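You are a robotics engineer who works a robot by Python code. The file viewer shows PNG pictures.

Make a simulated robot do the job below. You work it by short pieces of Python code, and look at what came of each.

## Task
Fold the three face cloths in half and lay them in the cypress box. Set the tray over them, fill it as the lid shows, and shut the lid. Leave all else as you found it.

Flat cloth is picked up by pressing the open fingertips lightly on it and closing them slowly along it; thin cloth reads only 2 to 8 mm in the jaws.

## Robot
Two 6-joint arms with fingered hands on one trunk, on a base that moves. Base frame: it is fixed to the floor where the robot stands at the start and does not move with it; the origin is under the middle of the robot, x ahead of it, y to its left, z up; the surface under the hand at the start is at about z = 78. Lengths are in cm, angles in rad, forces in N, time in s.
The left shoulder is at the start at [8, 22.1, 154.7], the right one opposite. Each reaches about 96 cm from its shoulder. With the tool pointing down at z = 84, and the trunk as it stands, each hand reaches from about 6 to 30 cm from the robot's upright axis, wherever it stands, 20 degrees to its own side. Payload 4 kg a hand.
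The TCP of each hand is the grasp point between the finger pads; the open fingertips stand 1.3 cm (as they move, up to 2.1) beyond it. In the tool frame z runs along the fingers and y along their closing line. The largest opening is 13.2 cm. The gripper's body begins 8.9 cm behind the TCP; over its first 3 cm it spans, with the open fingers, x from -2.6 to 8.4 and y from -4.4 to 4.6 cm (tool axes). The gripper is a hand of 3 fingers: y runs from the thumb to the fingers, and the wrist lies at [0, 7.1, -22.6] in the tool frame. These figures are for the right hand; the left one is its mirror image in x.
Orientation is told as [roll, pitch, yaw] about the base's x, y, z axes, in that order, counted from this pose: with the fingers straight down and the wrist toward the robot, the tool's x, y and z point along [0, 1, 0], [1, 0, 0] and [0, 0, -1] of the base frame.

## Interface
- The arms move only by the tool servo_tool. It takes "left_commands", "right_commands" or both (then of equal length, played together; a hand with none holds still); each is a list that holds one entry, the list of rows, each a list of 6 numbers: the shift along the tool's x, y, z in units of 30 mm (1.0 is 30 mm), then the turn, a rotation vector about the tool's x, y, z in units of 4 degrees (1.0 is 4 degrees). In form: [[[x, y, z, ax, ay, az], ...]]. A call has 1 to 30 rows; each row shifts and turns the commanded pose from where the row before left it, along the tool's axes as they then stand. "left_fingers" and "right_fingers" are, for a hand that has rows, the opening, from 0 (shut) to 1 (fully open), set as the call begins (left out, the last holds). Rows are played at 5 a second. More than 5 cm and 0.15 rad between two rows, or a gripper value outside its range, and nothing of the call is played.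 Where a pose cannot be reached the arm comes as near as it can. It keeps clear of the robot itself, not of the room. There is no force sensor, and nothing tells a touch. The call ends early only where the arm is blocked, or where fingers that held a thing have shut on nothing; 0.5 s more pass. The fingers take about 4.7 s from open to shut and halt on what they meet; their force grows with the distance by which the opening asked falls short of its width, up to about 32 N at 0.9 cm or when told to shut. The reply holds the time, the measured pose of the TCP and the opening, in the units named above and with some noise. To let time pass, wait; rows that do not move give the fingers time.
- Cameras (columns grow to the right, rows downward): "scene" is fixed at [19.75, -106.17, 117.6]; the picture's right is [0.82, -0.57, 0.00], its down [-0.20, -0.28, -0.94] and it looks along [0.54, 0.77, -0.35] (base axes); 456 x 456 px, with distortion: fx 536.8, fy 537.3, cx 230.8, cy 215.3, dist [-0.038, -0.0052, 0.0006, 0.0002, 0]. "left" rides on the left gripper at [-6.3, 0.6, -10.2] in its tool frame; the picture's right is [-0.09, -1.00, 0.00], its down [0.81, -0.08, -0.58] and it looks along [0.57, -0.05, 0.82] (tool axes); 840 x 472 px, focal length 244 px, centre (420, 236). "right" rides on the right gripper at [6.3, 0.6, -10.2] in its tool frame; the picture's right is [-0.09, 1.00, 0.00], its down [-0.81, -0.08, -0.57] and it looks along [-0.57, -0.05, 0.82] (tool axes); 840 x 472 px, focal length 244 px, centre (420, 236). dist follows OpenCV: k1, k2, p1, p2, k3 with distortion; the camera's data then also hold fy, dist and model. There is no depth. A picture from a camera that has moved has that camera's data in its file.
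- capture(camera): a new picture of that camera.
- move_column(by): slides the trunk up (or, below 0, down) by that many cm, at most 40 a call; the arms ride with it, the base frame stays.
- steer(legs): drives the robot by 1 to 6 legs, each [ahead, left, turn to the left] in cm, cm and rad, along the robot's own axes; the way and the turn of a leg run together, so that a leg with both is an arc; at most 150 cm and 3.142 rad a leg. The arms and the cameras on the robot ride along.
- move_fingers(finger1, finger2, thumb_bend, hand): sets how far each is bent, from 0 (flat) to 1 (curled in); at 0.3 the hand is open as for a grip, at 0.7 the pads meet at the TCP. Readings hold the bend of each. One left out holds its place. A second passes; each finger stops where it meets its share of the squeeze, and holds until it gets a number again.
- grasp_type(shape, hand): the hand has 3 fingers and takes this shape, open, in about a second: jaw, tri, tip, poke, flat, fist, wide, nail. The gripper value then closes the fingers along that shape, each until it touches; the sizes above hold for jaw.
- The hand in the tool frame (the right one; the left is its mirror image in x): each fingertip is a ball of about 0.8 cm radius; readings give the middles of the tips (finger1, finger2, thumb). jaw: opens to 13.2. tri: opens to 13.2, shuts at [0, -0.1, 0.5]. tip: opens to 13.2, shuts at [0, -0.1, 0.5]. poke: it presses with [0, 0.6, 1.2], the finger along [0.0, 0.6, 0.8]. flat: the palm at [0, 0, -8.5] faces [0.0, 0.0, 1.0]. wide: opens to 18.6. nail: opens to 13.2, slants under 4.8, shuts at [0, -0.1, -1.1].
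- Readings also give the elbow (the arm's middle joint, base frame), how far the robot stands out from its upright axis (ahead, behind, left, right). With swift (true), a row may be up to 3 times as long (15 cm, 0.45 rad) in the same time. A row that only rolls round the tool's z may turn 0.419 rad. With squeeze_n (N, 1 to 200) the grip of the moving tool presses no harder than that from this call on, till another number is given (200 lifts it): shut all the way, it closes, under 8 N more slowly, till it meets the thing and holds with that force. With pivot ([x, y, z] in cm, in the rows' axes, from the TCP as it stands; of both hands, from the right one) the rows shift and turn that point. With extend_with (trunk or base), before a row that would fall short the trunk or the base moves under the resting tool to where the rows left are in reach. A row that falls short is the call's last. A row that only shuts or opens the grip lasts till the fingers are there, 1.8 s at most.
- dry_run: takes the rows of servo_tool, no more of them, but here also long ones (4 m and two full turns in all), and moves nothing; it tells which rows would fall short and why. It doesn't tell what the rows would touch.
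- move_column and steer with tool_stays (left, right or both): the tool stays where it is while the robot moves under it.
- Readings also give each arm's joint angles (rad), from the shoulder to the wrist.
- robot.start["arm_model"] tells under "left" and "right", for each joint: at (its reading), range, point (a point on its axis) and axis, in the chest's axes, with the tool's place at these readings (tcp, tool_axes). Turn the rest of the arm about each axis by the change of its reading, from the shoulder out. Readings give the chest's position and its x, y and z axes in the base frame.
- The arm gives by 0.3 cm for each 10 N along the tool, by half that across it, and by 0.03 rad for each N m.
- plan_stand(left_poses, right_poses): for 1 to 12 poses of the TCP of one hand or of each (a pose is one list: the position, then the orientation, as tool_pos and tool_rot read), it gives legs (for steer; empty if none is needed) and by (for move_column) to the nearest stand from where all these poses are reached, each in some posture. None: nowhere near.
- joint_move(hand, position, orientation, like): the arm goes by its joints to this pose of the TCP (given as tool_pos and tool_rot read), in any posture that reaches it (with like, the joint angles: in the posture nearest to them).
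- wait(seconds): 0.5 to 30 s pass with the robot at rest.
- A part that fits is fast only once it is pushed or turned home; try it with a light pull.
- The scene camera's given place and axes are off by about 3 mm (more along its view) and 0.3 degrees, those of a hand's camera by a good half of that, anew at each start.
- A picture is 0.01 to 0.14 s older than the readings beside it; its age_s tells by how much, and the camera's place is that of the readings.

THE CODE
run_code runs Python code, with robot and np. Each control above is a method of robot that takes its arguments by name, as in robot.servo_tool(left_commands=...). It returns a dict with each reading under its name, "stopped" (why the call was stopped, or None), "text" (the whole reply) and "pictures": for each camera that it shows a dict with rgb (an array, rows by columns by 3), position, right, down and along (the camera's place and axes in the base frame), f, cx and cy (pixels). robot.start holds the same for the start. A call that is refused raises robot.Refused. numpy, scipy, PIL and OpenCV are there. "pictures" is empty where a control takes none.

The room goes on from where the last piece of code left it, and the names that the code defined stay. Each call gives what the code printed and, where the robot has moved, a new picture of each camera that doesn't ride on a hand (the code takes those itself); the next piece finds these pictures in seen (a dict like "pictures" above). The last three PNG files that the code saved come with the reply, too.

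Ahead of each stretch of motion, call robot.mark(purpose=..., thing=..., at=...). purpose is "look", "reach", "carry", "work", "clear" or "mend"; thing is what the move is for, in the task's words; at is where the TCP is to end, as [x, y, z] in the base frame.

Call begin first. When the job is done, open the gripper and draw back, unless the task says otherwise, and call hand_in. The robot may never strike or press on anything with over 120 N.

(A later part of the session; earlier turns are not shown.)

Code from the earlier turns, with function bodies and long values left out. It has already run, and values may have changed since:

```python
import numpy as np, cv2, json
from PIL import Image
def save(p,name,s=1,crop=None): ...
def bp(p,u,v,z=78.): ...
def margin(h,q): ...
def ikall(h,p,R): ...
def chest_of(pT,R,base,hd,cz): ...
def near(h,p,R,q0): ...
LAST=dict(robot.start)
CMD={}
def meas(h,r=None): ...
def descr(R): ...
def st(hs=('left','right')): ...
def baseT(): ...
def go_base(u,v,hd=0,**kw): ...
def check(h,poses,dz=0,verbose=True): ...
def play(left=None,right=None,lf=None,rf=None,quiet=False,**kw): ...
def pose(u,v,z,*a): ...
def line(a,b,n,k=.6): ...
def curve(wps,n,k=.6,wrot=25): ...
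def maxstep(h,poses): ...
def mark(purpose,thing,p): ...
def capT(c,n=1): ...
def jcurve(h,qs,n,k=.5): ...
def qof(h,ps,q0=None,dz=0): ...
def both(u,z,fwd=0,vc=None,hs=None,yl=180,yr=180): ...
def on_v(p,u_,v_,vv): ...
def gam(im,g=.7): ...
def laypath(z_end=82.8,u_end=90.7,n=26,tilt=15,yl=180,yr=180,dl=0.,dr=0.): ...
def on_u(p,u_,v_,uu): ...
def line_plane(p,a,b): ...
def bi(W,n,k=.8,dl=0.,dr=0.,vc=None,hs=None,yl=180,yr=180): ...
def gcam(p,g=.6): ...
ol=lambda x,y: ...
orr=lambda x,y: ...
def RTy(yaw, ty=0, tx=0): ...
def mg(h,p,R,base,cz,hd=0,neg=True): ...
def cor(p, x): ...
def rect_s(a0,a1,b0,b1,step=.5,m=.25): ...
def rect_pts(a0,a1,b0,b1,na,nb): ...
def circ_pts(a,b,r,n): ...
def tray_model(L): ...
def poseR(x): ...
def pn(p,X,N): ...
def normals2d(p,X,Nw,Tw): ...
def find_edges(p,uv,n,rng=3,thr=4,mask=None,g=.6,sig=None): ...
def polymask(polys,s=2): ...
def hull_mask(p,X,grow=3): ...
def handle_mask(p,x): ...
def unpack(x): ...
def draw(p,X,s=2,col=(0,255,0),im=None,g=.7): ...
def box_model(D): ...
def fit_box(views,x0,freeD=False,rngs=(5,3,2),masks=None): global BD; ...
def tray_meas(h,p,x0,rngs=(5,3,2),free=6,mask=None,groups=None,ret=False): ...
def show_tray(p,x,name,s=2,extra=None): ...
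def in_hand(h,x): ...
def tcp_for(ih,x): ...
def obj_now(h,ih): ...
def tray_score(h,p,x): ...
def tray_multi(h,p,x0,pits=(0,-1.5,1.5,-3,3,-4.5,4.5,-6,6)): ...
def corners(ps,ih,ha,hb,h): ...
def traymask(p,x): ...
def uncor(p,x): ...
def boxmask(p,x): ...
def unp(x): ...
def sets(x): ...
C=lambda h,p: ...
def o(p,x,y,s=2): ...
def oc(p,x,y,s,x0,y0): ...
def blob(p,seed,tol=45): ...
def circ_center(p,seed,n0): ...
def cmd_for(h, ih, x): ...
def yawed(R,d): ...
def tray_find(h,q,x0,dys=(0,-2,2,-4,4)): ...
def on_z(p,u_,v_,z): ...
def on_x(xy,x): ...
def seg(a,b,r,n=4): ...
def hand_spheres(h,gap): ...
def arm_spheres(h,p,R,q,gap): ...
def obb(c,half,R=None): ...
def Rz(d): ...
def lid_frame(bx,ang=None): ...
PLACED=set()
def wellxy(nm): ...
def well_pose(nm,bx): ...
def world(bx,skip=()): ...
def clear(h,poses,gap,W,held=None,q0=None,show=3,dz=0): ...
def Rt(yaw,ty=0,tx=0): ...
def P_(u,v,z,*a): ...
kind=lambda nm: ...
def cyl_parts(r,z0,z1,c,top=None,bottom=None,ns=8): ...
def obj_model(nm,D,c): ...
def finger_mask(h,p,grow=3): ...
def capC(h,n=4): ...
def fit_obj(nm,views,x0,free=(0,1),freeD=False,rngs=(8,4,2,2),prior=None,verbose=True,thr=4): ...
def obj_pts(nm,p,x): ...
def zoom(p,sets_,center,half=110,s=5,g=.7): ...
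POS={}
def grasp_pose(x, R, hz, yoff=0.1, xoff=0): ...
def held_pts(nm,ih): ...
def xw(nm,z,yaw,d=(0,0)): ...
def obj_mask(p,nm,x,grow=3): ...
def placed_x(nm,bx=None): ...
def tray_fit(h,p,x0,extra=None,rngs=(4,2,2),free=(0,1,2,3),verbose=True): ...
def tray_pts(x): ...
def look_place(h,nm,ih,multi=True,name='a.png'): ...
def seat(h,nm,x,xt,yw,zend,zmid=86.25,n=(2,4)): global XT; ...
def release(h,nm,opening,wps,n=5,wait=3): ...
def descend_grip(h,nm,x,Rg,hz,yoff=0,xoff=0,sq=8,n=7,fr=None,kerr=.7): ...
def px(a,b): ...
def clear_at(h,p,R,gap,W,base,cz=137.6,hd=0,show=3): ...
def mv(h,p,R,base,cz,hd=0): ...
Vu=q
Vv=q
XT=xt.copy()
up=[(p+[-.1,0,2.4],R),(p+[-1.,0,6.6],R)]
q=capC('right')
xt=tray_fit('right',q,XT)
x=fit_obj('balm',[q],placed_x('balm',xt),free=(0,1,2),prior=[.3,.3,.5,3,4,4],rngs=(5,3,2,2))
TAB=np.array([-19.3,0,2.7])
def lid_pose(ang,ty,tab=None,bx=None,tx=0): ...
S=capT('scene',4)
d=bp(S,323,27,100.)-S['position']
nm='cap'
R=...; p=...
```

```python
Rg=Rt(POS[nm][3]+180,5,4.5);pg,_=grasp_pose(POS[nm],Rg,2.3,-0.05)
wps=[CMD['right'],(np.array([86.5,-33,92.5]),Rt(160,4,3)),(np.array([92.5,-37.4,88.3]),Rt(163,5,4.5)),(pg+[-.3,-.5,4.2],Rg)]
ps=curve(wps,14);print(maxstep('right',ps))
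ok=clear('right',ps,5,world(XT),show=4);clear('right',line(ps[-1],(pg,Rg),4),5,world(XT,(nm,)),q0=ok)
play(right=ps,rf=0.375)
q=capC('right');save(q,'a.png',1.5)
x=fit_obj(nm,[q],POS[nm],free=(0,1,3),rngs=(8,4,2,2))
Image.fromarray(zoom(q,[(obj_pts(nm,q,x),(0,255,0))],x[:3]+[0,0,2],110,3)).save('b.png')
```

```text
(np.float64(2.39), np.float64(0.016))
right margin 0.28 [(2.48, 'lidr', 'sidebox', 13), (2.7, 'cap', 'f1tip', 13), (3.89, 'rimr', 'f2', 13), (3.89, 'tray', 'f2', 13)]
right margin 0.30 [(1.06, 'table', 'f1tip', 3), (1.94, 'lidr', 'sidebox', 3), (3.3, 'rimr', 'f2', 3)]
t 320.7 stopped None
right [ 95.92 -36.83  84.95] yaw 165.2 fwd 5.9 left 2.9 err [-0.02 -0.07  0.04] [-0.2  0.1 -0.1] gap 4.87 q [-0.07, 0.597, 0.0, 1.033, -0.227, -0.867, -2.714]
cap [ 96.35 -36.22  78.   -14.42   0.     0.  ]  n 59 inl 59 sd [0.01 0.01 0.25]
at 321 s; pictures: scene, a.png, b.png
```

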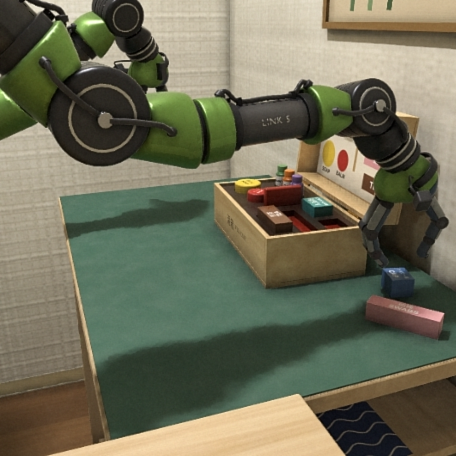

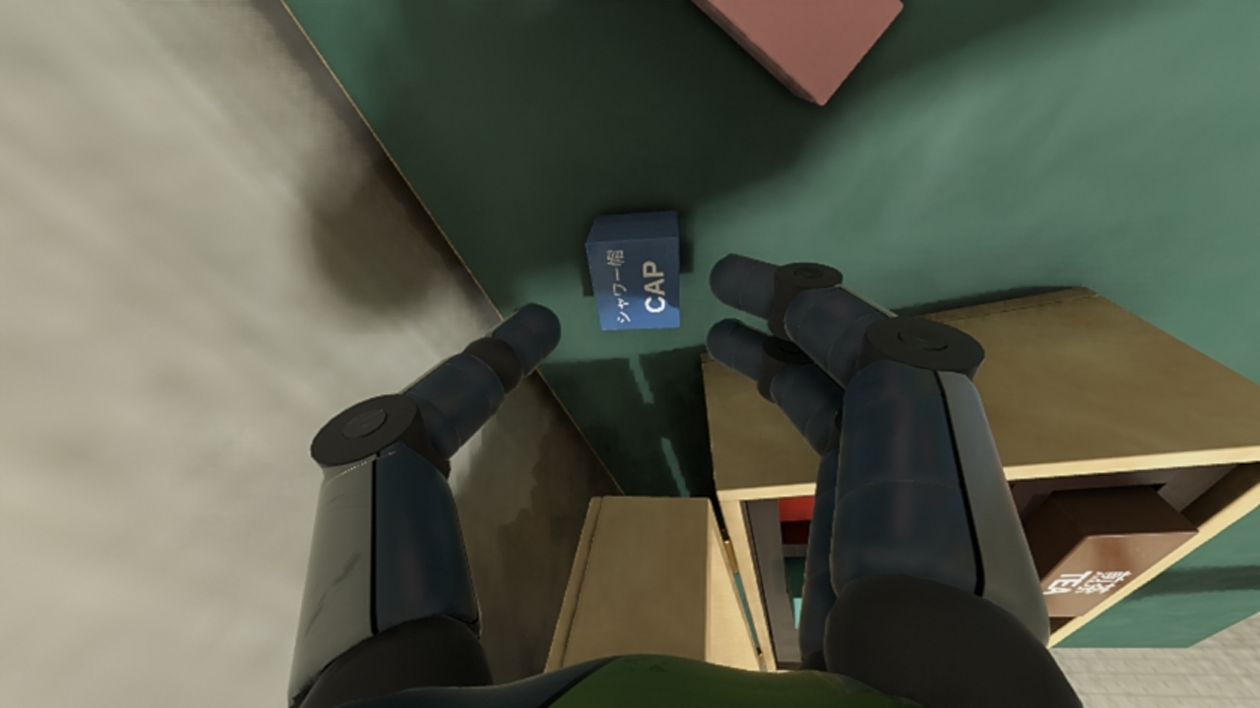

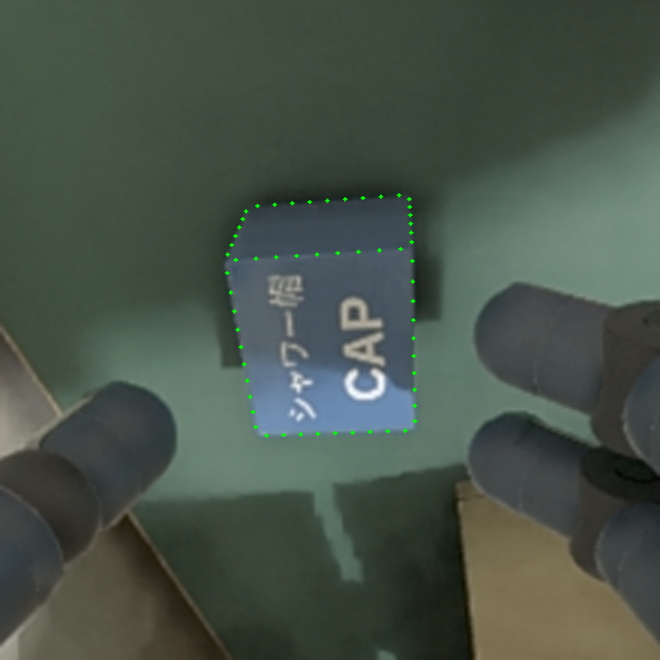

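```python
POS[nm]=x;Rg=Rt(x[3]+180,5,4.5)
q,x=descend_grip('right',nm,x,Rg,2.3,yoff=-0.05,n=6)
IH=in_hand('right',x);yw=XT[3]+90
pe,Re=tcp_for(IH,xw(nm,86.5,yw));print(pe,descr(Re))
p,R=CMD['right']
wps=[(p,R),(p+[-.6,-.3,3.],R),(np.array([90.5,-36.3,89.5]),Rt(168,5,4)),(np.array([88.2,-31,92.]),Rt(173,5,4)),(pe+[-.7,-.4,2.],Re),(pe,Re)]
ps=curve(wps,19)
print(maxstep('right',ps))
ok=clear('right',ps[1:],3.4,world(XT,(nm,)),held=held_pts(nm,IH),show=8)
```

```text
t 322.2 stopped None
right [ 96.27 -36.21  80.74] yaw 165.6 fwd 5.6 left 3.0 err [-0.   -0.03  0.03] [-0.1  0.3 -0. ] gap 4.87 q [-0.079, 0.635, 0.0, 0.845, -0.26, -0.724, -2.663]
t 324.2 stopped None
right [ 96.26 -36.25  80.72] yaw 165.6 fwd 5.7 left 3.0 err [-0.01 -0.08  0.01] [-0.1  0.2 -0. ] gap 3.34 q [-0.077, 0.634, 0.0, 0.845, -0.26, -0.723, -2.663]
cap [ 96.46 -36.19  77.96 -15.5    0.05  -0.72]  n 48 inl 45 sd [0.02 0.01 0.02 0.33 0.21 0.53]
[ 90.72638599 -25.31204443  89.26152951] yaw 177.8 fwd 4.3 left 4.1
(np.float64(2.04), np.float64(0.024))
right margin 0.16 [(0.47, 'tray', 'HELD', 17), (1.46, 'table', 'HELD', 0), (1.48, 'rimr', 'HELD', 17), (1.52, 'lidback', 'thtip', 17), (1.54, 'lidr', 'th', 12), (1.59, 'rimb', 'HELD', 17), (1.72, 'salt', 'HELD', 17), (3.06, 'lidfront', 'palm', 16)]
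at 324 s; pictures: scene, b.png
```

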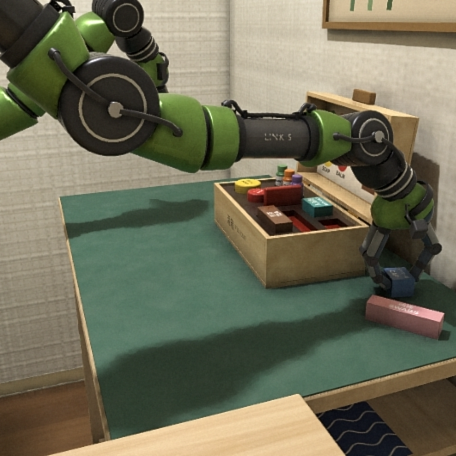

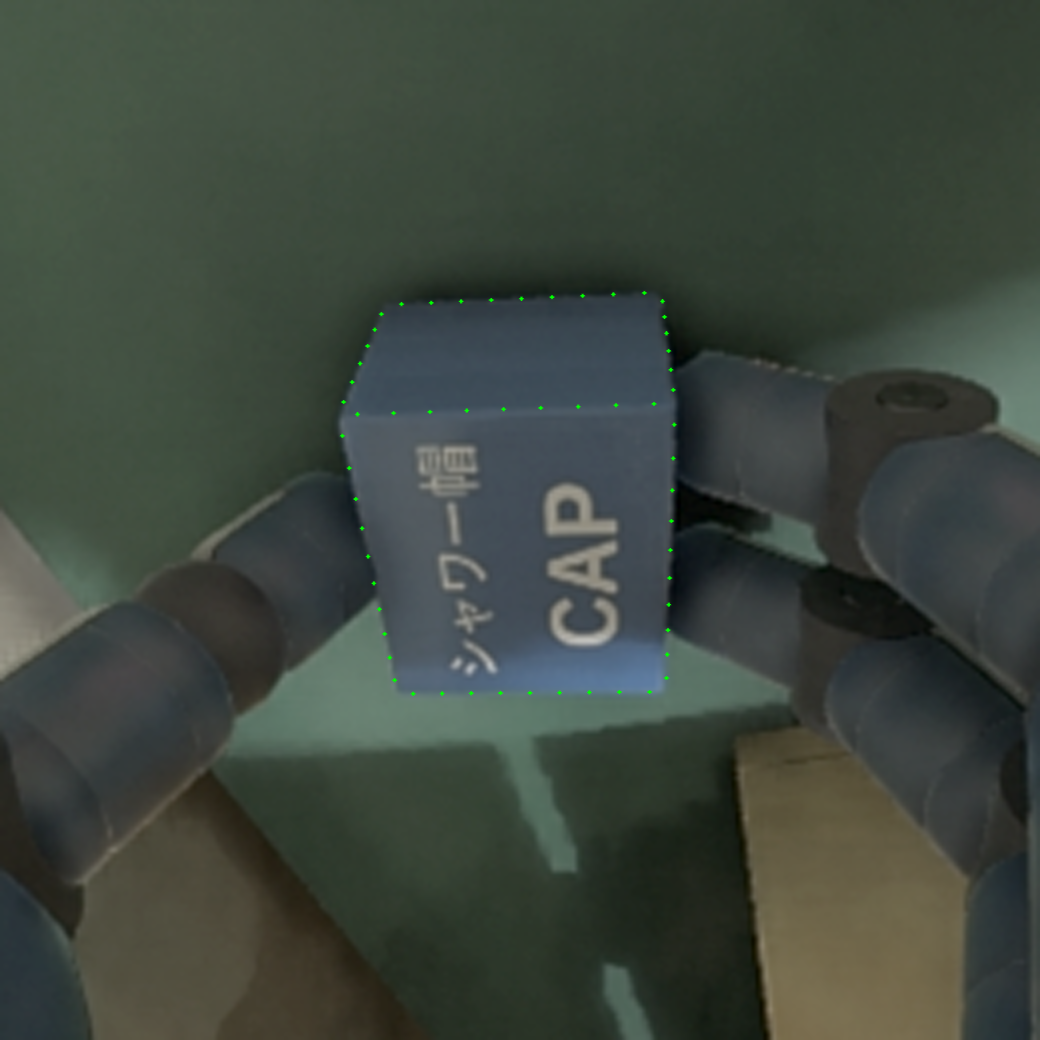

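```python
mark('carry','shower cap',tcp_for(IH,xw(nm,85.2,yw))[0])
play(right=ps)
q,x,xt=look_place('right',nm,IH)
```

```text
t 328.5 stopped None
right [ 90.74 -25.42  89.3 ] yaw 177.8 fwd 4.5 left 4.0 err [ 0.02 -0.1   0.04] [-0.1 -0.2 -0.1] gap 3.31 q [-0.246, 0.496, 0.0, 1.33, -0.162, -1.063, -2.813]
cap [ 90.89 -25.38  86.64  -3.98  -0.71  -0.99]  n 47 inl 45 sd [0.02 0.02 0.02 0.33 0.2  0.53]
tray [ 86.92 -13.67  86.01 -93.19] n 25 inl 23
predicted [ 90.9  -25.32  86.54  -3.31  -0.07  -0.2 ] | off well [-0.   -0.25] height 0.64 dyaw -0.79
at 329 s; pictures: scene, a.png
```

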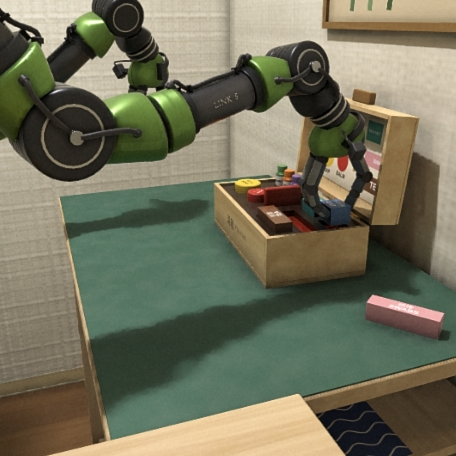

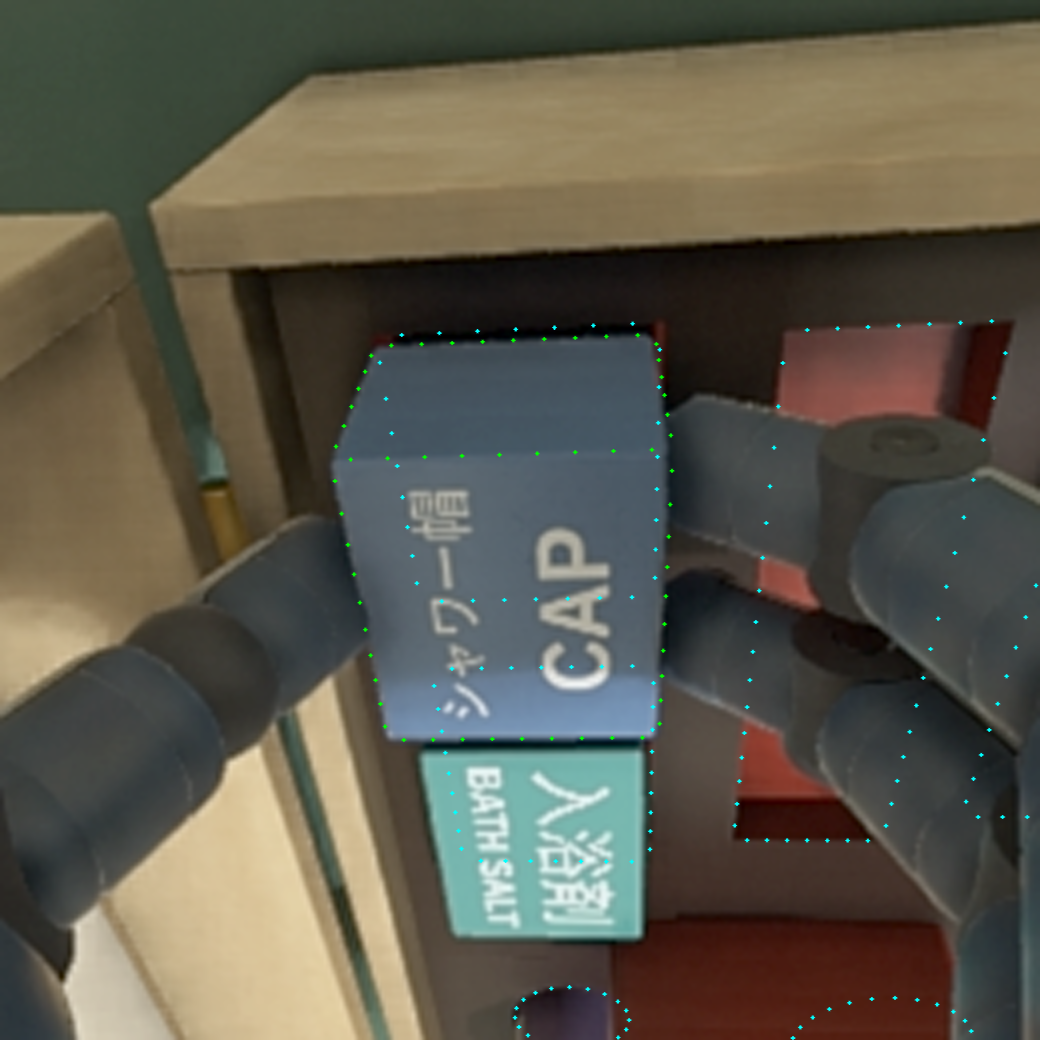

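```python
IH=in_hand('right',x);XT=xt.copy()
tg=cmd_for('right',IH,xw(nm,86.22,xt[3]+90));print(tg[0]-CMD['right'][0],descr(tg[1]))
play(right=line(CMD['right'],tg,3))
q,x,xt=look_place('right',nm,IH)
```

```text
[ 0.04863241  0.21622239 -0.42323015] yaw 178.6 fwd 3.2 left 4.9
t 329.6 stopped None
right [ 90.77 -25.17  88.85] yaw 178.2 fwd 3.5 left 4.9 err [-0.01 -0.07  0.01] [-0.  -0.2 -0.4] gap 3.31 q [-0.243, 0.504, 0.0, 1.306, -0.138, -1.059, -2.822]
cap [ 90.89 -25.1   86.19  -3.6    0.21  -0.06]  n 48 inl 44 sd [0.02 0.02 0.02 0.33 0.2  0.53]
tray [ 86.94 -13.67  86.02 -93.24] n 28 inl 26
predicted [ 90.88 -25.09  86.19  -3.53   0.06   0.01] | off well [-0.01  0.03] height 0.17 dyaw -0.35
at 330 s; pictures: scene, a.png
```

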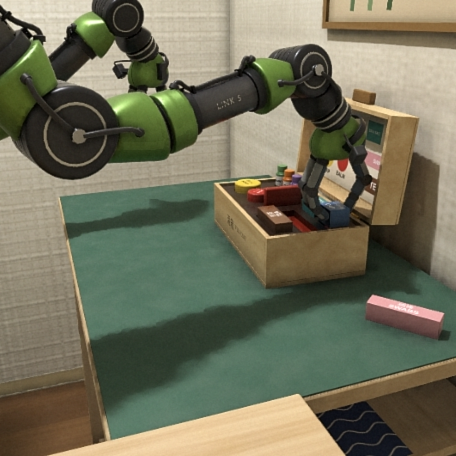

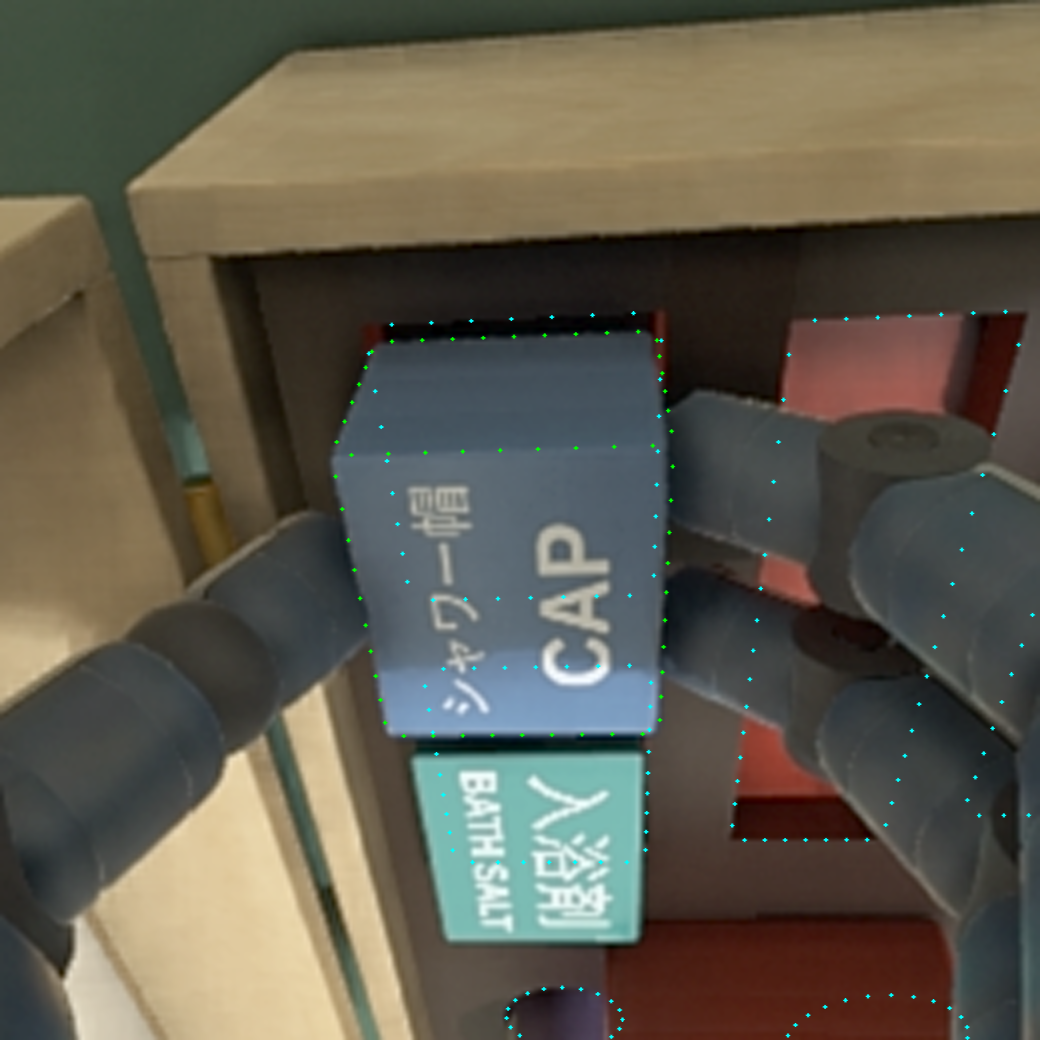

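```python
IH=in_hand('right',x);p,R=CMD['right']
ps=line((p,R),(p+np.array([0,0,-.9]),R),4)
clear('right',ps[-1:],4.2,world(XT,(nm,)),show=4)
play(right=ps)
q,x,xt=look_place('right',nm,IH)
```

```text
right margin 0.17 [(0.24, 'rimb', 'thtip', 0), (0.36, 'lidback', 'thtip', 0), (0.38, 'tray', 'f1tip', 0), (1.61, 'rimr', 'f1tip', 0)]
t 330.8 stopped None
right [ 90.8  -25.18  87.99] yaw 178.7 fwd 3.3 left 4.9 err [ 0.03 -0.09  0.05] [-0.1 -0.1  0.1] gap 3.31 q [-0.241, 0.503, 0.0, 1.283, -0.133, -1.035, -2.829]
cap [ 90.94 -24.96  85.22  -2.49   1.39   0.59]  n 45 inl 41 sd [0.02 0.02 0.02 0.33 0.24 0.53]
tray [ 86.94 -13.68  86.04 -93.29] n 23 inl 22
predicted [ 90.92 -25.11  85.33  -3.08   0.15   0.05] | off well [0.04 0.18] height -0.81 dyaw 0.8
at 331 s; pictures: scene, a.png
```

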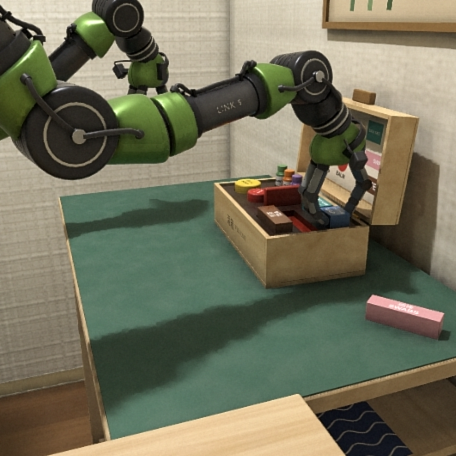

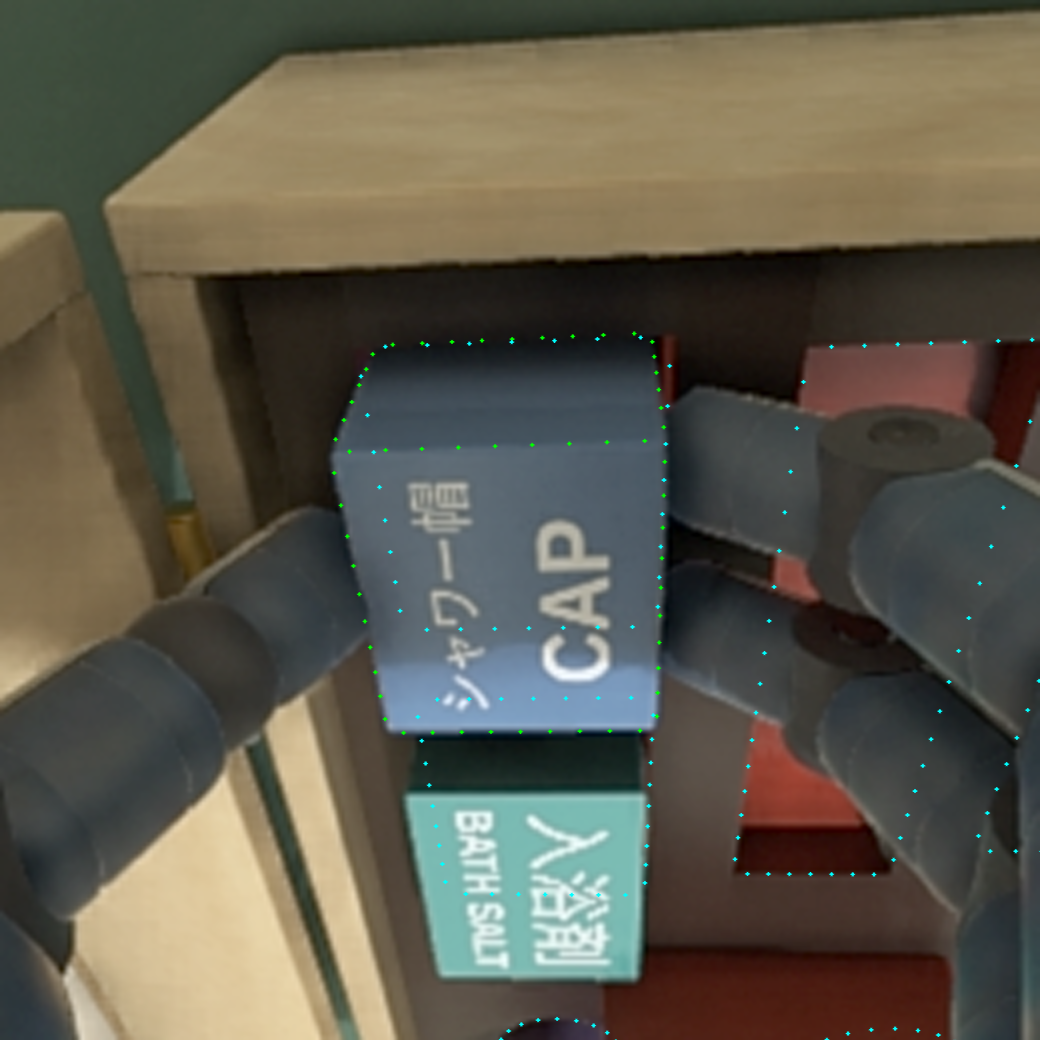

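```python
PLACED.add('cap');nm='swabs';B=baseT()[:2]
for ty,tx in ((0,8),(0,12),(1,12),(1,15),(2,12)):
    R=Rt(127.8,ty,tx);p,_=grasp_pose(POS[nm],R,2.15,0)
    print(ty,tx,clear_at('right',p,R,11.3,world(XT,(nm,)),B,show=2))
    R=Rt(XT[3]+180,ty,tx);p,_=grasp_pose(placed_x(nm)+[0,0,.5,0,0,0],R,2.15,0)
    print('  place',clear_at('right',p,R,10.6,world(XT,(nm,)),B,show=6),mg('right',p+[0,0,3.5],R,B,137.6))
S,n_=hand_spheres('right',9.8);print([(k,s.round(2).tolist()) for k,s in zip(n_,S) if k.startswith('f1') or k.startswith('th')])
```

```text
0 8  0.94/6 [(1.13, 'table', 'f1tip'), (9.06, 'rimr', 'f2tip')]
  place  0.15/5 [(0.06, 'rimr', 'thtip'), (0.4, 'handle', 'f2'), (0.43, 'tray', 'f1tip'), (1.22, 'salt', 'f2tip'), (1.62, 'tea', 'f1tip'), (2.47, 'cap', 'thtip')]  0.08/5
0 12  0.94/6 [(1.05, 'table', 'f1tip'), (9.06, 'rimr', 'f2tip')]
  place  0.17/5 [(0.06, 'rimr', 'thtip'), (0.35, 'tray', 'f1tip'), (0.4, 'handle', 'f1'), (1.23, 'salt', 'f2tip'), (1.6, 'tea', 'f1tip'), (2.46, 'cap', 'thtip')]  0.10/5
1 12  0.96/6 [(0.94, 'table', 'f1tip'), (9.06, 'rimr', 'f2tip')]
  place  0.17/5 [(0.15, 'rimr', 'thtip'), (0.24, 'tray', 'f1tip'), (0.36, 'handle', 'f2'), (1.23, 'salt', 'f2tip'), (1.6, 'tea', 'f1tip'), (2.46, 'cap', 'thtip')]  0.10/5
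1 15  0.96/6 [(0.88, 'table', 'f1tip'), (9.07, 'rimr', 'f2tip')]
  place  0.19/5 [(0.15, 'rimr', 'thtip'), (0.18, 'tray', 'f1tip'), (0.36, 'handle', 'f2'), (1.24, 'salt', 'f2tip'), (1.59, 'tea', 'f1tip'), (2.46, 'cap', 'thtip')]  0.12/5
2 12  0.97/6 [(0.83, 'table', 'f1tip'), (9.06, 'rimr', 'f2tip')]
  place  0.17/5 [(0.14, 'tray', 'f1tip'), (0.25, 'rimr', 'thtip'), (0.32, 'handle', 'f2'), (1.23, 'salt', 'f2tip'), (1.6, 'tea', 'f1tip'), (2.46, 'cap', 'thtip')]  0.10/5
[('f1tip', [1.2, 5.7, 0.45, 0.82]), ('f1tip', [1.2, 5.81, -0.2, 0.82]), ('f1', [1.2, 5.92, -0.85, 0.82]), ('f1', [1.2, 6.03, -1.51, 0.82]), ('f1', [1.2, 6.03, -1.51, 0.95]), ('f1', [1.2, 5.95, -2.63, 0.95]), ('f1', [1.2, 5.87, -3.75, 0.95]), ('f1', [1.2, 5.79, -4.86, 0.95]), ('f1', [1.2, 5.79, -4.86, 1.1]), ('f1', [1.2, 4.86, -6.31, 1.1]), ('f1', [1.2, 3.93, -7.75, 1.1]), ('f1', [1.2, 3.0, -9.2, 1.1]), ('thtip', [0.0, -5.8, 0.45, 0.88]), ('thtip', [0.0, -5.91, -0.2, 0.88]), ('th', [0.0, -6.02, -0.85, 0.88]), ('th', [0.0, -6.12, -1.51, 0.88]), ('th', [0.0, -6.12, -1.51, 0.95]), ('th', [0.0, -6.11, -2.63, 0.95]), ('th', [0.0, -6.1, -3.75, 0.95]), ('th', [0.0, -6.09, -4.86, 0.95]), ('th', [0.0, -6.09, -4.86, 1.1]), ('th', [0.0, -5.06, -6.31, 1.1]), ('th', [0.0, -4.03, -7.75, 1.1]), ('th', [0.0, -3.0, -9.2, 1.1])]
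at 331 s; pictures: none, as the robot has not moved
```

```python
p,R=CMD['right']
up=[(p+[-.05,0,1.6],R),(p+[-1.0,-.4,4.2],Rt(175,4,5))]
Rg=Rt(127.8,1,11);pg,_=grasp_pose(POS[nm],Rg,2.15,-0.05)
wps=[up[-1],(np.array([87.3,-34,92.]),Rt(155,2,8)),(pg+[-1.2,1.6,7],Rt(131,1,11)),(pg+[-.2,0,4],Rg)]
ps=curve(wps,17);print(maxstep('right',ps))
gaps=np.minimum(4.2+np.arange(1,18)*.2*3.0+.9,11.4)
ok=clear('right',ps,gaps,world(XT),show=4)
release('right','shower cap',0.32,up,5)
q=capC('right');x=fit_obj('cap',[q],placed_x('cap'),free=(0,1,2,3,4,5),prior=[.3,.3,.5,3,4,4],rngs=(5,3,2,2))
mark('reach','swabs',pg)
play(right=ps,rf=0.86)
q=capC('right')
x,D=fit_obj(nm,[q,Vv,Vu],POS[nm],free=(0,1,3),freeD=True,rngs=(6,4,2,2))
x=fit_obj(nm,[q],POS[nm],free=(0,1,3),rngs=(6,4,2,2))
Image.fromarray(zoom(q,[(obj_pts(nm,q,x),(0,255,0))],x[:3]+[0,0,2],160,3)).save('b.png')
print(LAST['right_fingertips'])
```

```text
(np.float64(4.54), np.float64(0.09))
right margin 0.25 [(0.96, 'lidr', 'th', 1), (2.59, 'swabs', 'f1tip', 16), (3.34, 'tea', 'f2tip', 3), (3.37, 'cap', 'thtip', 0)]
t 333.7 stopped None
right [ 89.76 -25.6   92.12] yaw 174.9 fwd 4.4 left 4.6 err [-0.02 -0.11 -0.02] [-0.1 -0.  -0.1] gap 4.22 q [-0.25, 0.483, 0.0, 1.431, -0.183, -1.162, -2.772]
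cap [ 90.96 -24.89  84.82  -4.62   2.55  -0.92]  n 81 inl 46 sd [0.01 0.03 0.06 0.27 0.34 0.37]
t 338.2 stopped None
right [ 90.72 -45.1   84.56] yaw 127.6 fwd 9.3 left 6.0 err [ 0.05 -0.03 -0.  ] [ 0.   0.  -0.2] gap 11.4 q [0.028, 0.459, 0.0, 1.253, -0.475, -1.134, -2.115]
swabs [ 90.96 -45.02  78.    37.89   0.     0.  ] [1.29 4.98 2.83] n 209 inl 168 sd [0.01 0.01 0.08 0.01 0.01 0.01]
swabs [ 90.97 -44.99  78.    37.83   0.     0.  ]  n 76 inl 70 sd [0.01 0.01 0.11]
[[1.19, 6.46, 0.6], [-1.25, 6.48, 0.45], [-0.02, -6.59, 0.39]]
at 338 s; pictures: scene, b.png
```

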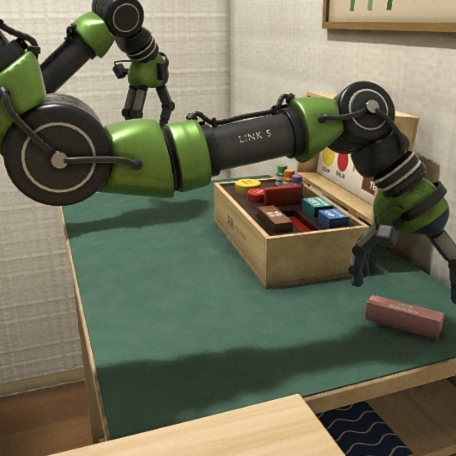

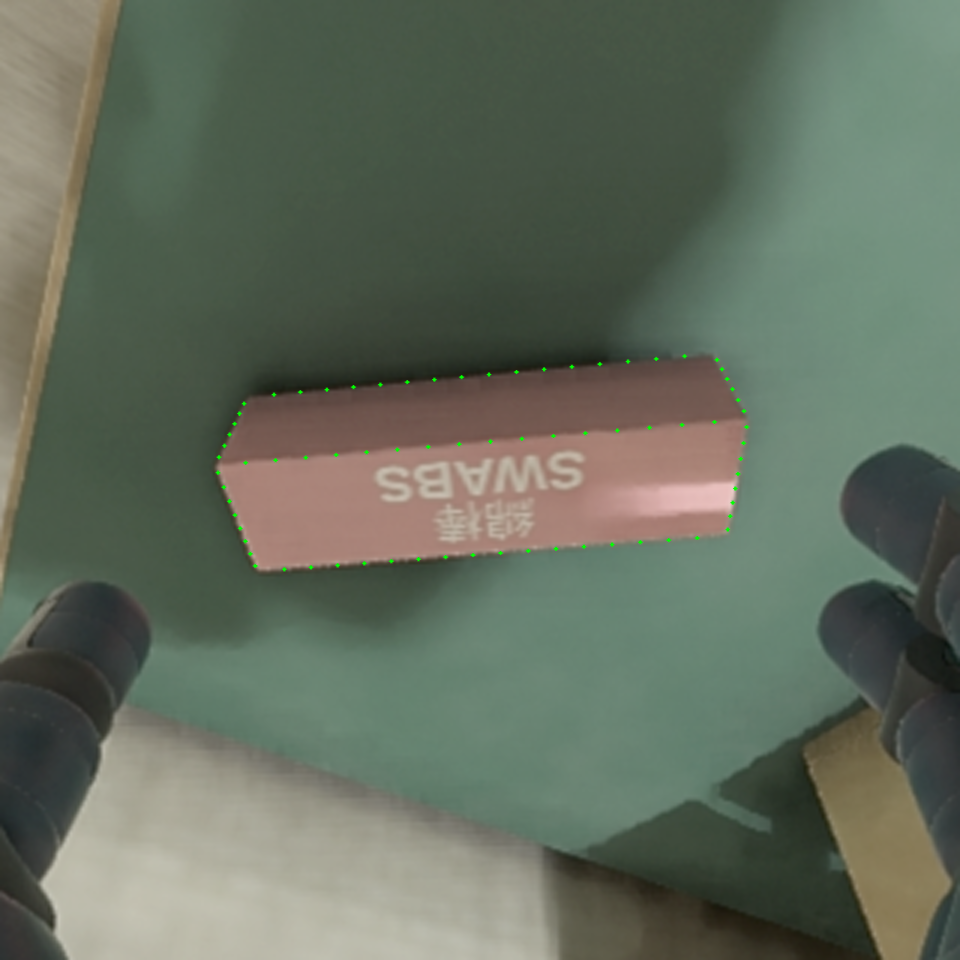

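```python
POS[nm]=x;Rg=Rt(x[3]+90+.15,1,11)
pg,_=grasp_pose(x,Rg,2.2,-0.05);e=meas('right')[0]-CMD['right'][0];pg=pg-np.array([e[0],e[1],0])*.7
ps=curve([CMD['right'],(pg+[0,0,2.2],Rg),(pg,Rg)],6)
play(right=ps)
q=capC('right');x=fit_obj(nm,[q],x,free=(0,1,3),rngs=(4,2,2))
pm,Rm_=meas('right');tips=(np.array(LAST['right_fingertips'])@Rm_.T+pm-x[:3])@poseR(x);print(tips.round(2))
mid=(tips[0,0]+tips[1,0])/2
if abs(mid)<.15:
    play(right=[ps[-1]]*4,rf=0,squeeze_n=8)
    q=capC('right');x=fit_obj(nm,[q],x,free=(0,1,2,3,4,5),prior=[.5,.5,.06,3,4,4],rngs=(6,3,2,2))
    pm,Rm_=meas('right');print(((np.array(LAST['right_fingertips'])@Rm_.T+pm-x[:3])@poseR(x)).round(2))
Image.fromarray(zoom(q,[(obj_pts(nm,q,x),(0,255,0))],x[:3]+[0,0,2],180,3)).save('b.png')
```

```text
t 339.8 stopped None
right [ 90.88 -44.97  80.67] yaw 128.1 fwd 9.3 left 6.1 err [ 0.04 -0.01  0.06] [0.  0.  0.1] gap 11.4 q [0.028, 0.468, 0.0, 1.127, -0.499, -1.028, -2.061]
swabs [ 90.99 -45.    78.    37.83   0.     0.  ]  n 73 inl 68 sd [0.01 0.01 0.1 ]
[[-1.16  6.53  1.74]
 [ 1.21  6.57  2.36]
 [ 0.06 -6.5   2.4 ]]
t 341.8 stopped None
right [ 90.85 -44.96  80.65] yaw 128.1 fwd 9.2 left 6.1 err [0.02 0.01 0.04] [0.1 0.1 0.1] gap 9.58 q [0.028, 0.468, 0.0, 1.126, -0.499, -1.028, -2.061]
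swabs [ 90.99 -44.87  77.94  37.53  -0.39  -0.5 ]  n 61 inl 57 sd [0.02 0.01 0.02 0.39 0.49 0.21]
[[-1.26  5.66  1.86]
 [ 1.12  5.55  2.31]
 [-0.07 -5.58  2.39]]
at 342 s; pictures: scene, b.png
```

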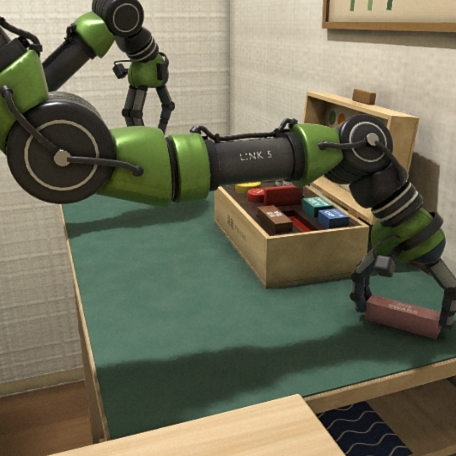

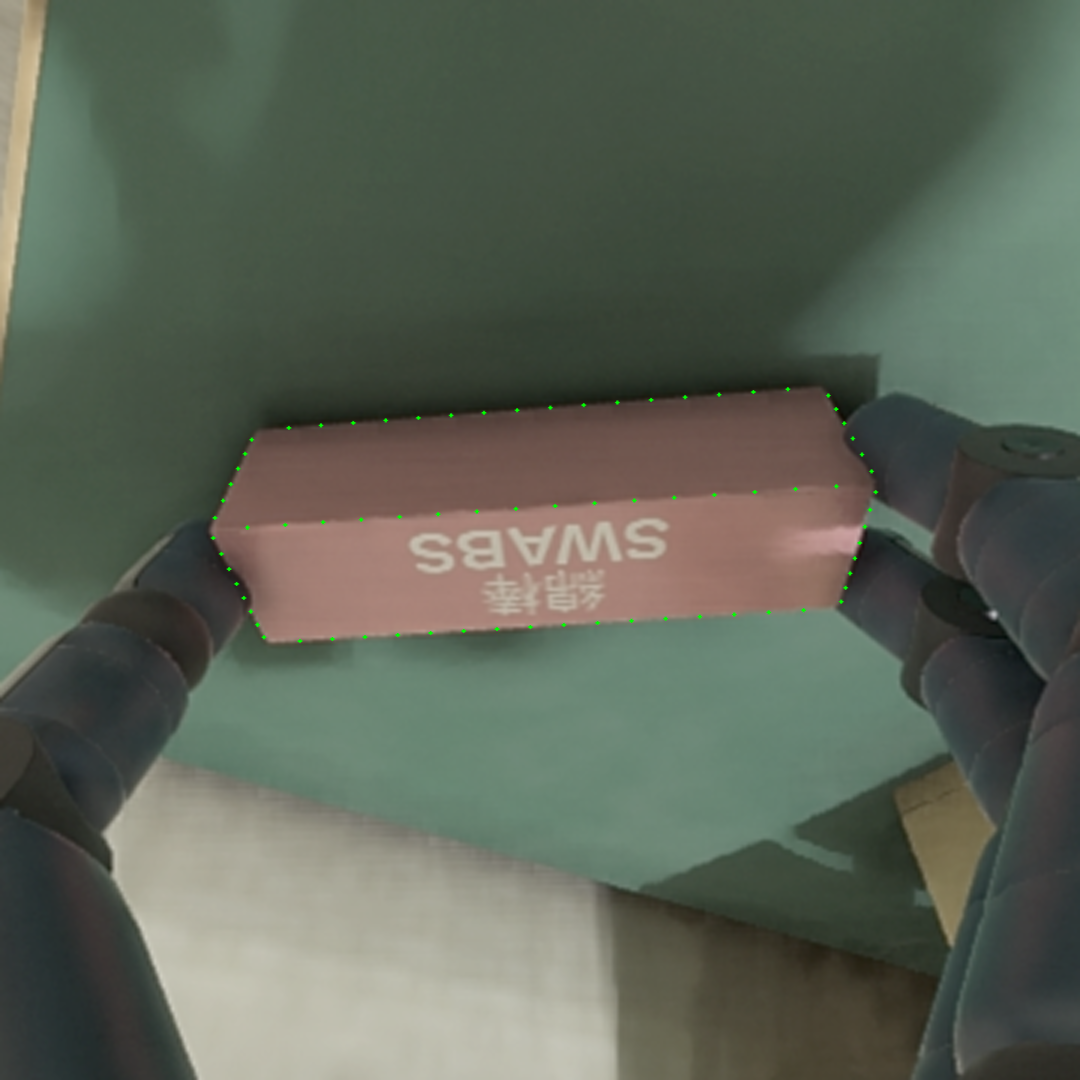

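```python
IH=in_hand('right',x);yw=XT[3]+90
pe,Re=tcp_for(IH,xw(nm,86.6,yw));print(pe,descr(Re))
p,R=CMD['right']
wps=[(p,R),(p+[-.2,0.1,3.],R),(np.array([88.5,-41,90.]),Rt(118,1,11)),(np.array([86.2,-31,92.3]),Rt(99,1,11)),(pe+[-.1,-1.0,2.8],Rt(88.5,1,11)),(pe+[0,0,1.4],Re),(pe,Re)]
ps=curve(wps,24)
print(maxstep('right',ps));qs=check('right',ps);print(qs[:,5].round(2))
ok=clear('right',ps[1:],9.6,world(XT,(nm,)),held=held_pts(nm,IH),show=9)
```

```text
[ 85.9420913  -21.7368399   89.31514443] yaw 87.4 fwd 10.5 left -1.0
(np.float64(1.92), np.float64(0.056))
right n 24 min margin 0.10 max step 0.07 end q [-0.44  0.64  0.    1.08 -0.74 -1.87 -1.19]
[-1.03 -1.06 -1.08 -1.12 -1.17 -1.24 -1.3  -1.36 -1.42 -1.48 -1.54 -1.6  -1.66 -1.72 -1.76 -1.8  -1.83 -1.86 -1.89 -1.9  -1.91 -1.9  -1.88 -1.87]
right margin 0.10 [(0.57, 'tray', 'HELD', 22), (0.9, 'handle', 'f1', 22), (1.37, 'table', 'HELD', 0), (1.39, 'tea', 'f1tip', 22), (1.6, 'rimr', 'thtip', 22), (1.68, 'salt', 'f2tip', 22), (1.9, 'cap', 'HELD', 21), (4.71, 'balm', 'f1tip', 22), (4.75, 'lotion', 'f2', 22)]
at 342 s; pictures: none, as the robot has not moved
```

```python
mark('carry','swabs',tcp_for(IH,xw(nm,85.4,yw))[0])
play(right=ps)
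q,x,xt=look_place('right',nm,IH)
Image.fromarray(zoom(q,[(obj_pts(nm,q,x),(0,255,0)),(tray_pts(xt),(0,255,255))],x[:3]+[0,0,1],200,3)).save('a.png')
```

```text
t 347.8 stopped None
right [ 85.98 -21.76  89.33] yaw 87.4 fwd 10.6 left -1.0 err [ 0.04 -0.03  0.01] [-0.  -0.1 -0. ] gap 9.58 q [-0.449, 0.634, 0.0, 1.105, -0.735, -1.878, -1.192]
swabs [ 86.07 -21.74  86.67  -3.04   0.44  -0.59]  n 61 inl 56 sd [0.02 0.02 0.02 0.4  0.5  0.21]
tray [ 86.82 -13.7   86.03 -93.27] n 18 inl 17
predicted [ 86.12 -21.77  86.62  -3.22   0.    -0.1 ] | off well [0.11 0.03] height 0.64 dyaw 0.23
at 348 s; pictures: scene, a.png
```

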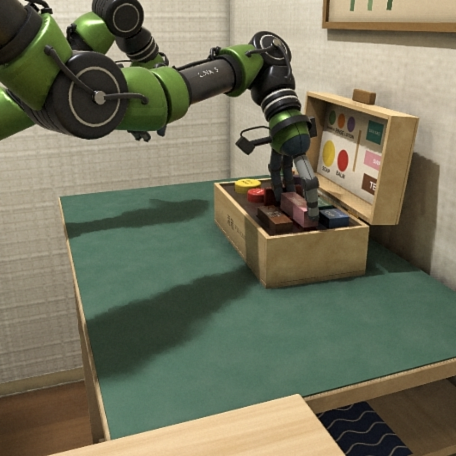

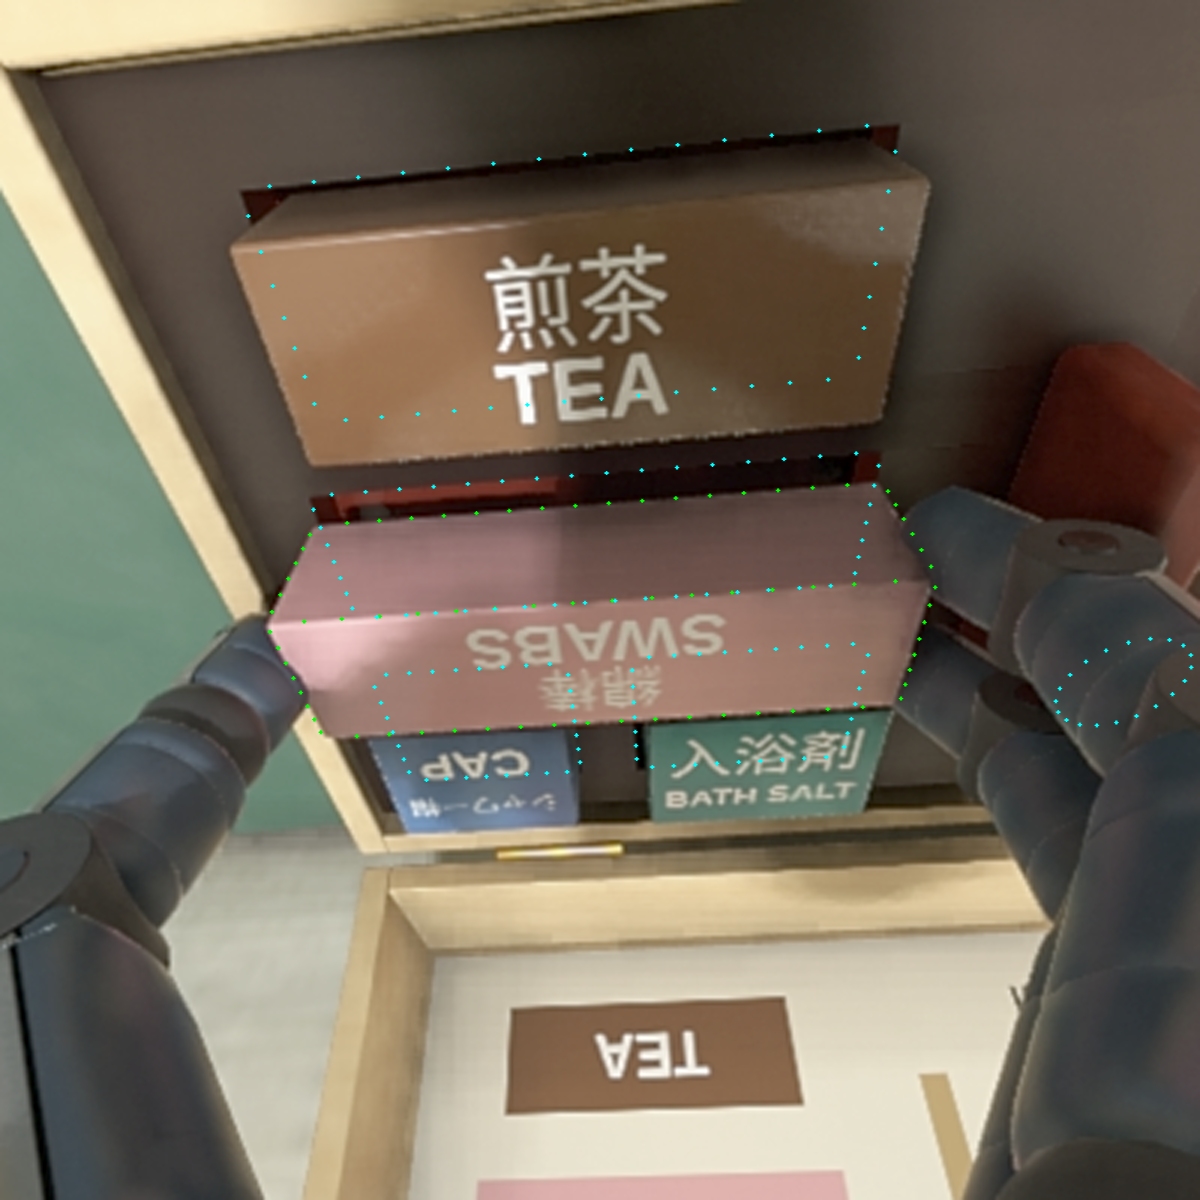

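```python
p,R=CMD['right']
play(right=line((p,R),(p+np.array([-.11,-.02,-.45]),yawed(R,-.15)),3))
XT=xt.copy();IH=in_hand('right',x) if 0 else IH
q,x,xt=look_place('right',nm,IH)
Image.fromarray(zoom(q,[(obj_pts(nm,q,x),(0,255,0)),(tray_pts(xt),(0,255,255))],x[:3]+[0,0,1],135,4)).save('a.png')
```

```text
t 348.8 stopped None
right [ 85.87 -21.73  88.9 ] yaw 87.4 fwd 10.6 left -1.0 err [0.04 0.02 0.03] [-0.  -0.1  0.1] gap 9.58 q [-0.45, 0.63, 0.0, 1.098, -0.733, -1.873, -1.185]
swabs [ 85.94 -21.66  86.29  -3.42   0.01  -0.83]  n 60 inl 54 sd [0.02 0.02 0.02 0.39 0.5  0.22]
tray [ 86.81 -13.7   86.03 -93.14] n 16 inl 16
predicted [ 86.01 -21.74  86.19  -3.22   0.    -0.1 ] | off well [-0.03  0.11] height 0.26 dyaw -0.28
at 349 s; pictures: scene, a.png
```

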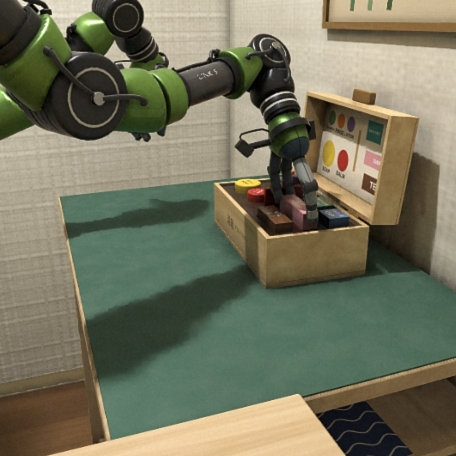

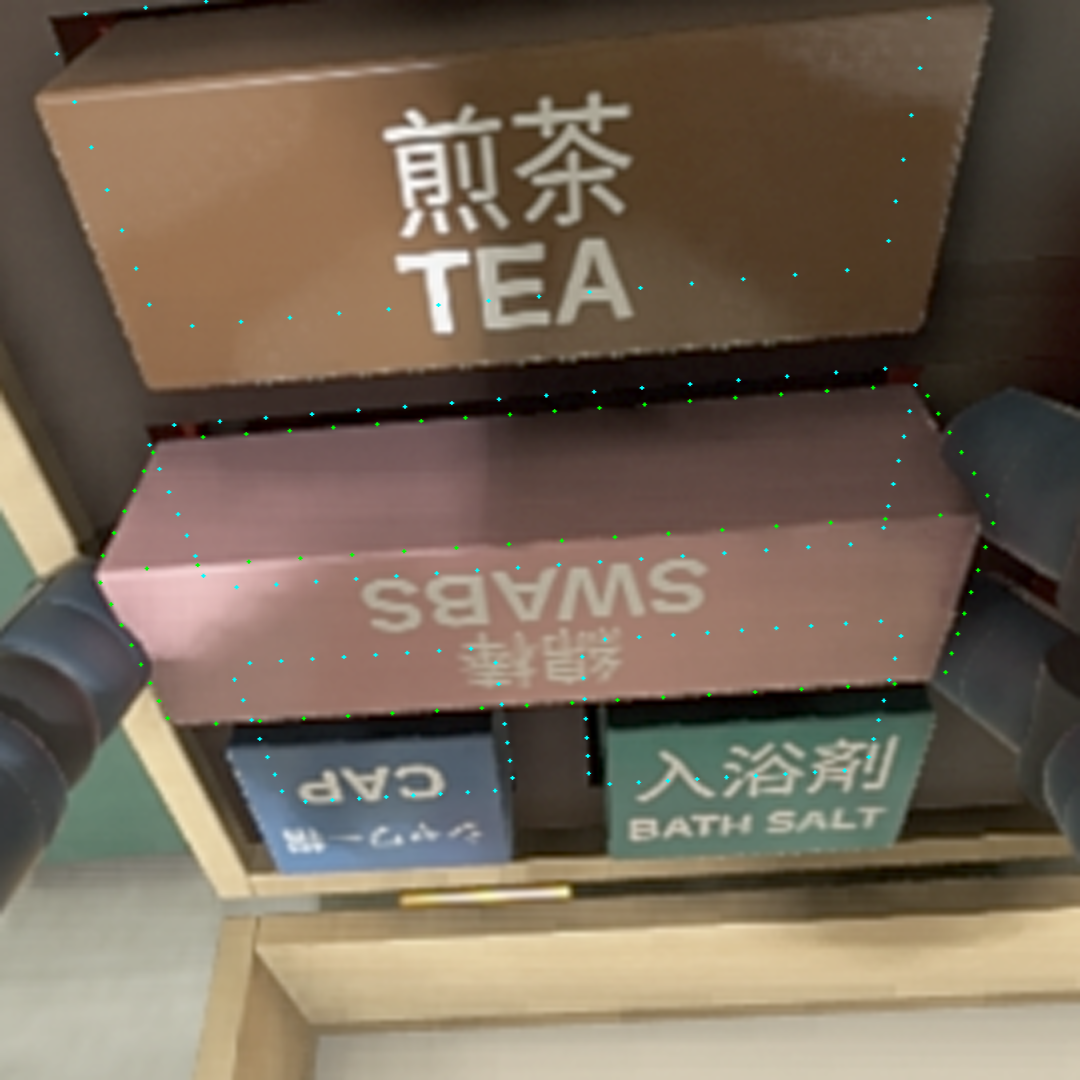

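```python
p,R=CMD['right']
ps=line((p,R),(p+np.array([0,-.02,-.72]),R),4)
clear('right',ps[-1:],10.4,world(XT,(nm,)),show=4)
play(right=ps)
q,x,xt=look_place('right',nm,IH,multi=False)
Image.fromarray(zoom(q,[(obj_pts(nm,q,x),(0,255,0))],x[:3]+[0,0,1],135,4)).save('a.png')
```

```text
right margin 0.16 [(0.37, 'rimr', 'thtip', 0), (0.46, 'handle', 'f2', 0), (0.58, 'tray', 'f1tip', 0), (1.32, 'salt', 'f2tip', 0)]
t 349.8 stopped None
right [ 85.85 -21.83  88.2 ] yaw 87.4 fwd 10.5 left -1.0 err [ 0.02 -0.05  0.05] [0.  0.  0.1] gap 9.58 q [-0.449, 0.628, 0.0, 1.082, -0.73, -1.857, -1.173]
swabs [ 86.31 -22.02  85.3   -4.11  -0.75  -3.27]  n 62 inl 57 sd [0.02 0.02 0.02 0.43 0.56 0.22]
tray [ 86.82 -13.64  86.03 -93.27] n 2 inl 2
predicted [ 85.99 -21.83  85.48  -3.22   0.     0.02] | off well [ 0.34 -0.3 ] height -0.73 dyaw -0.83
at 350 s; pictures: scene, a.png
```

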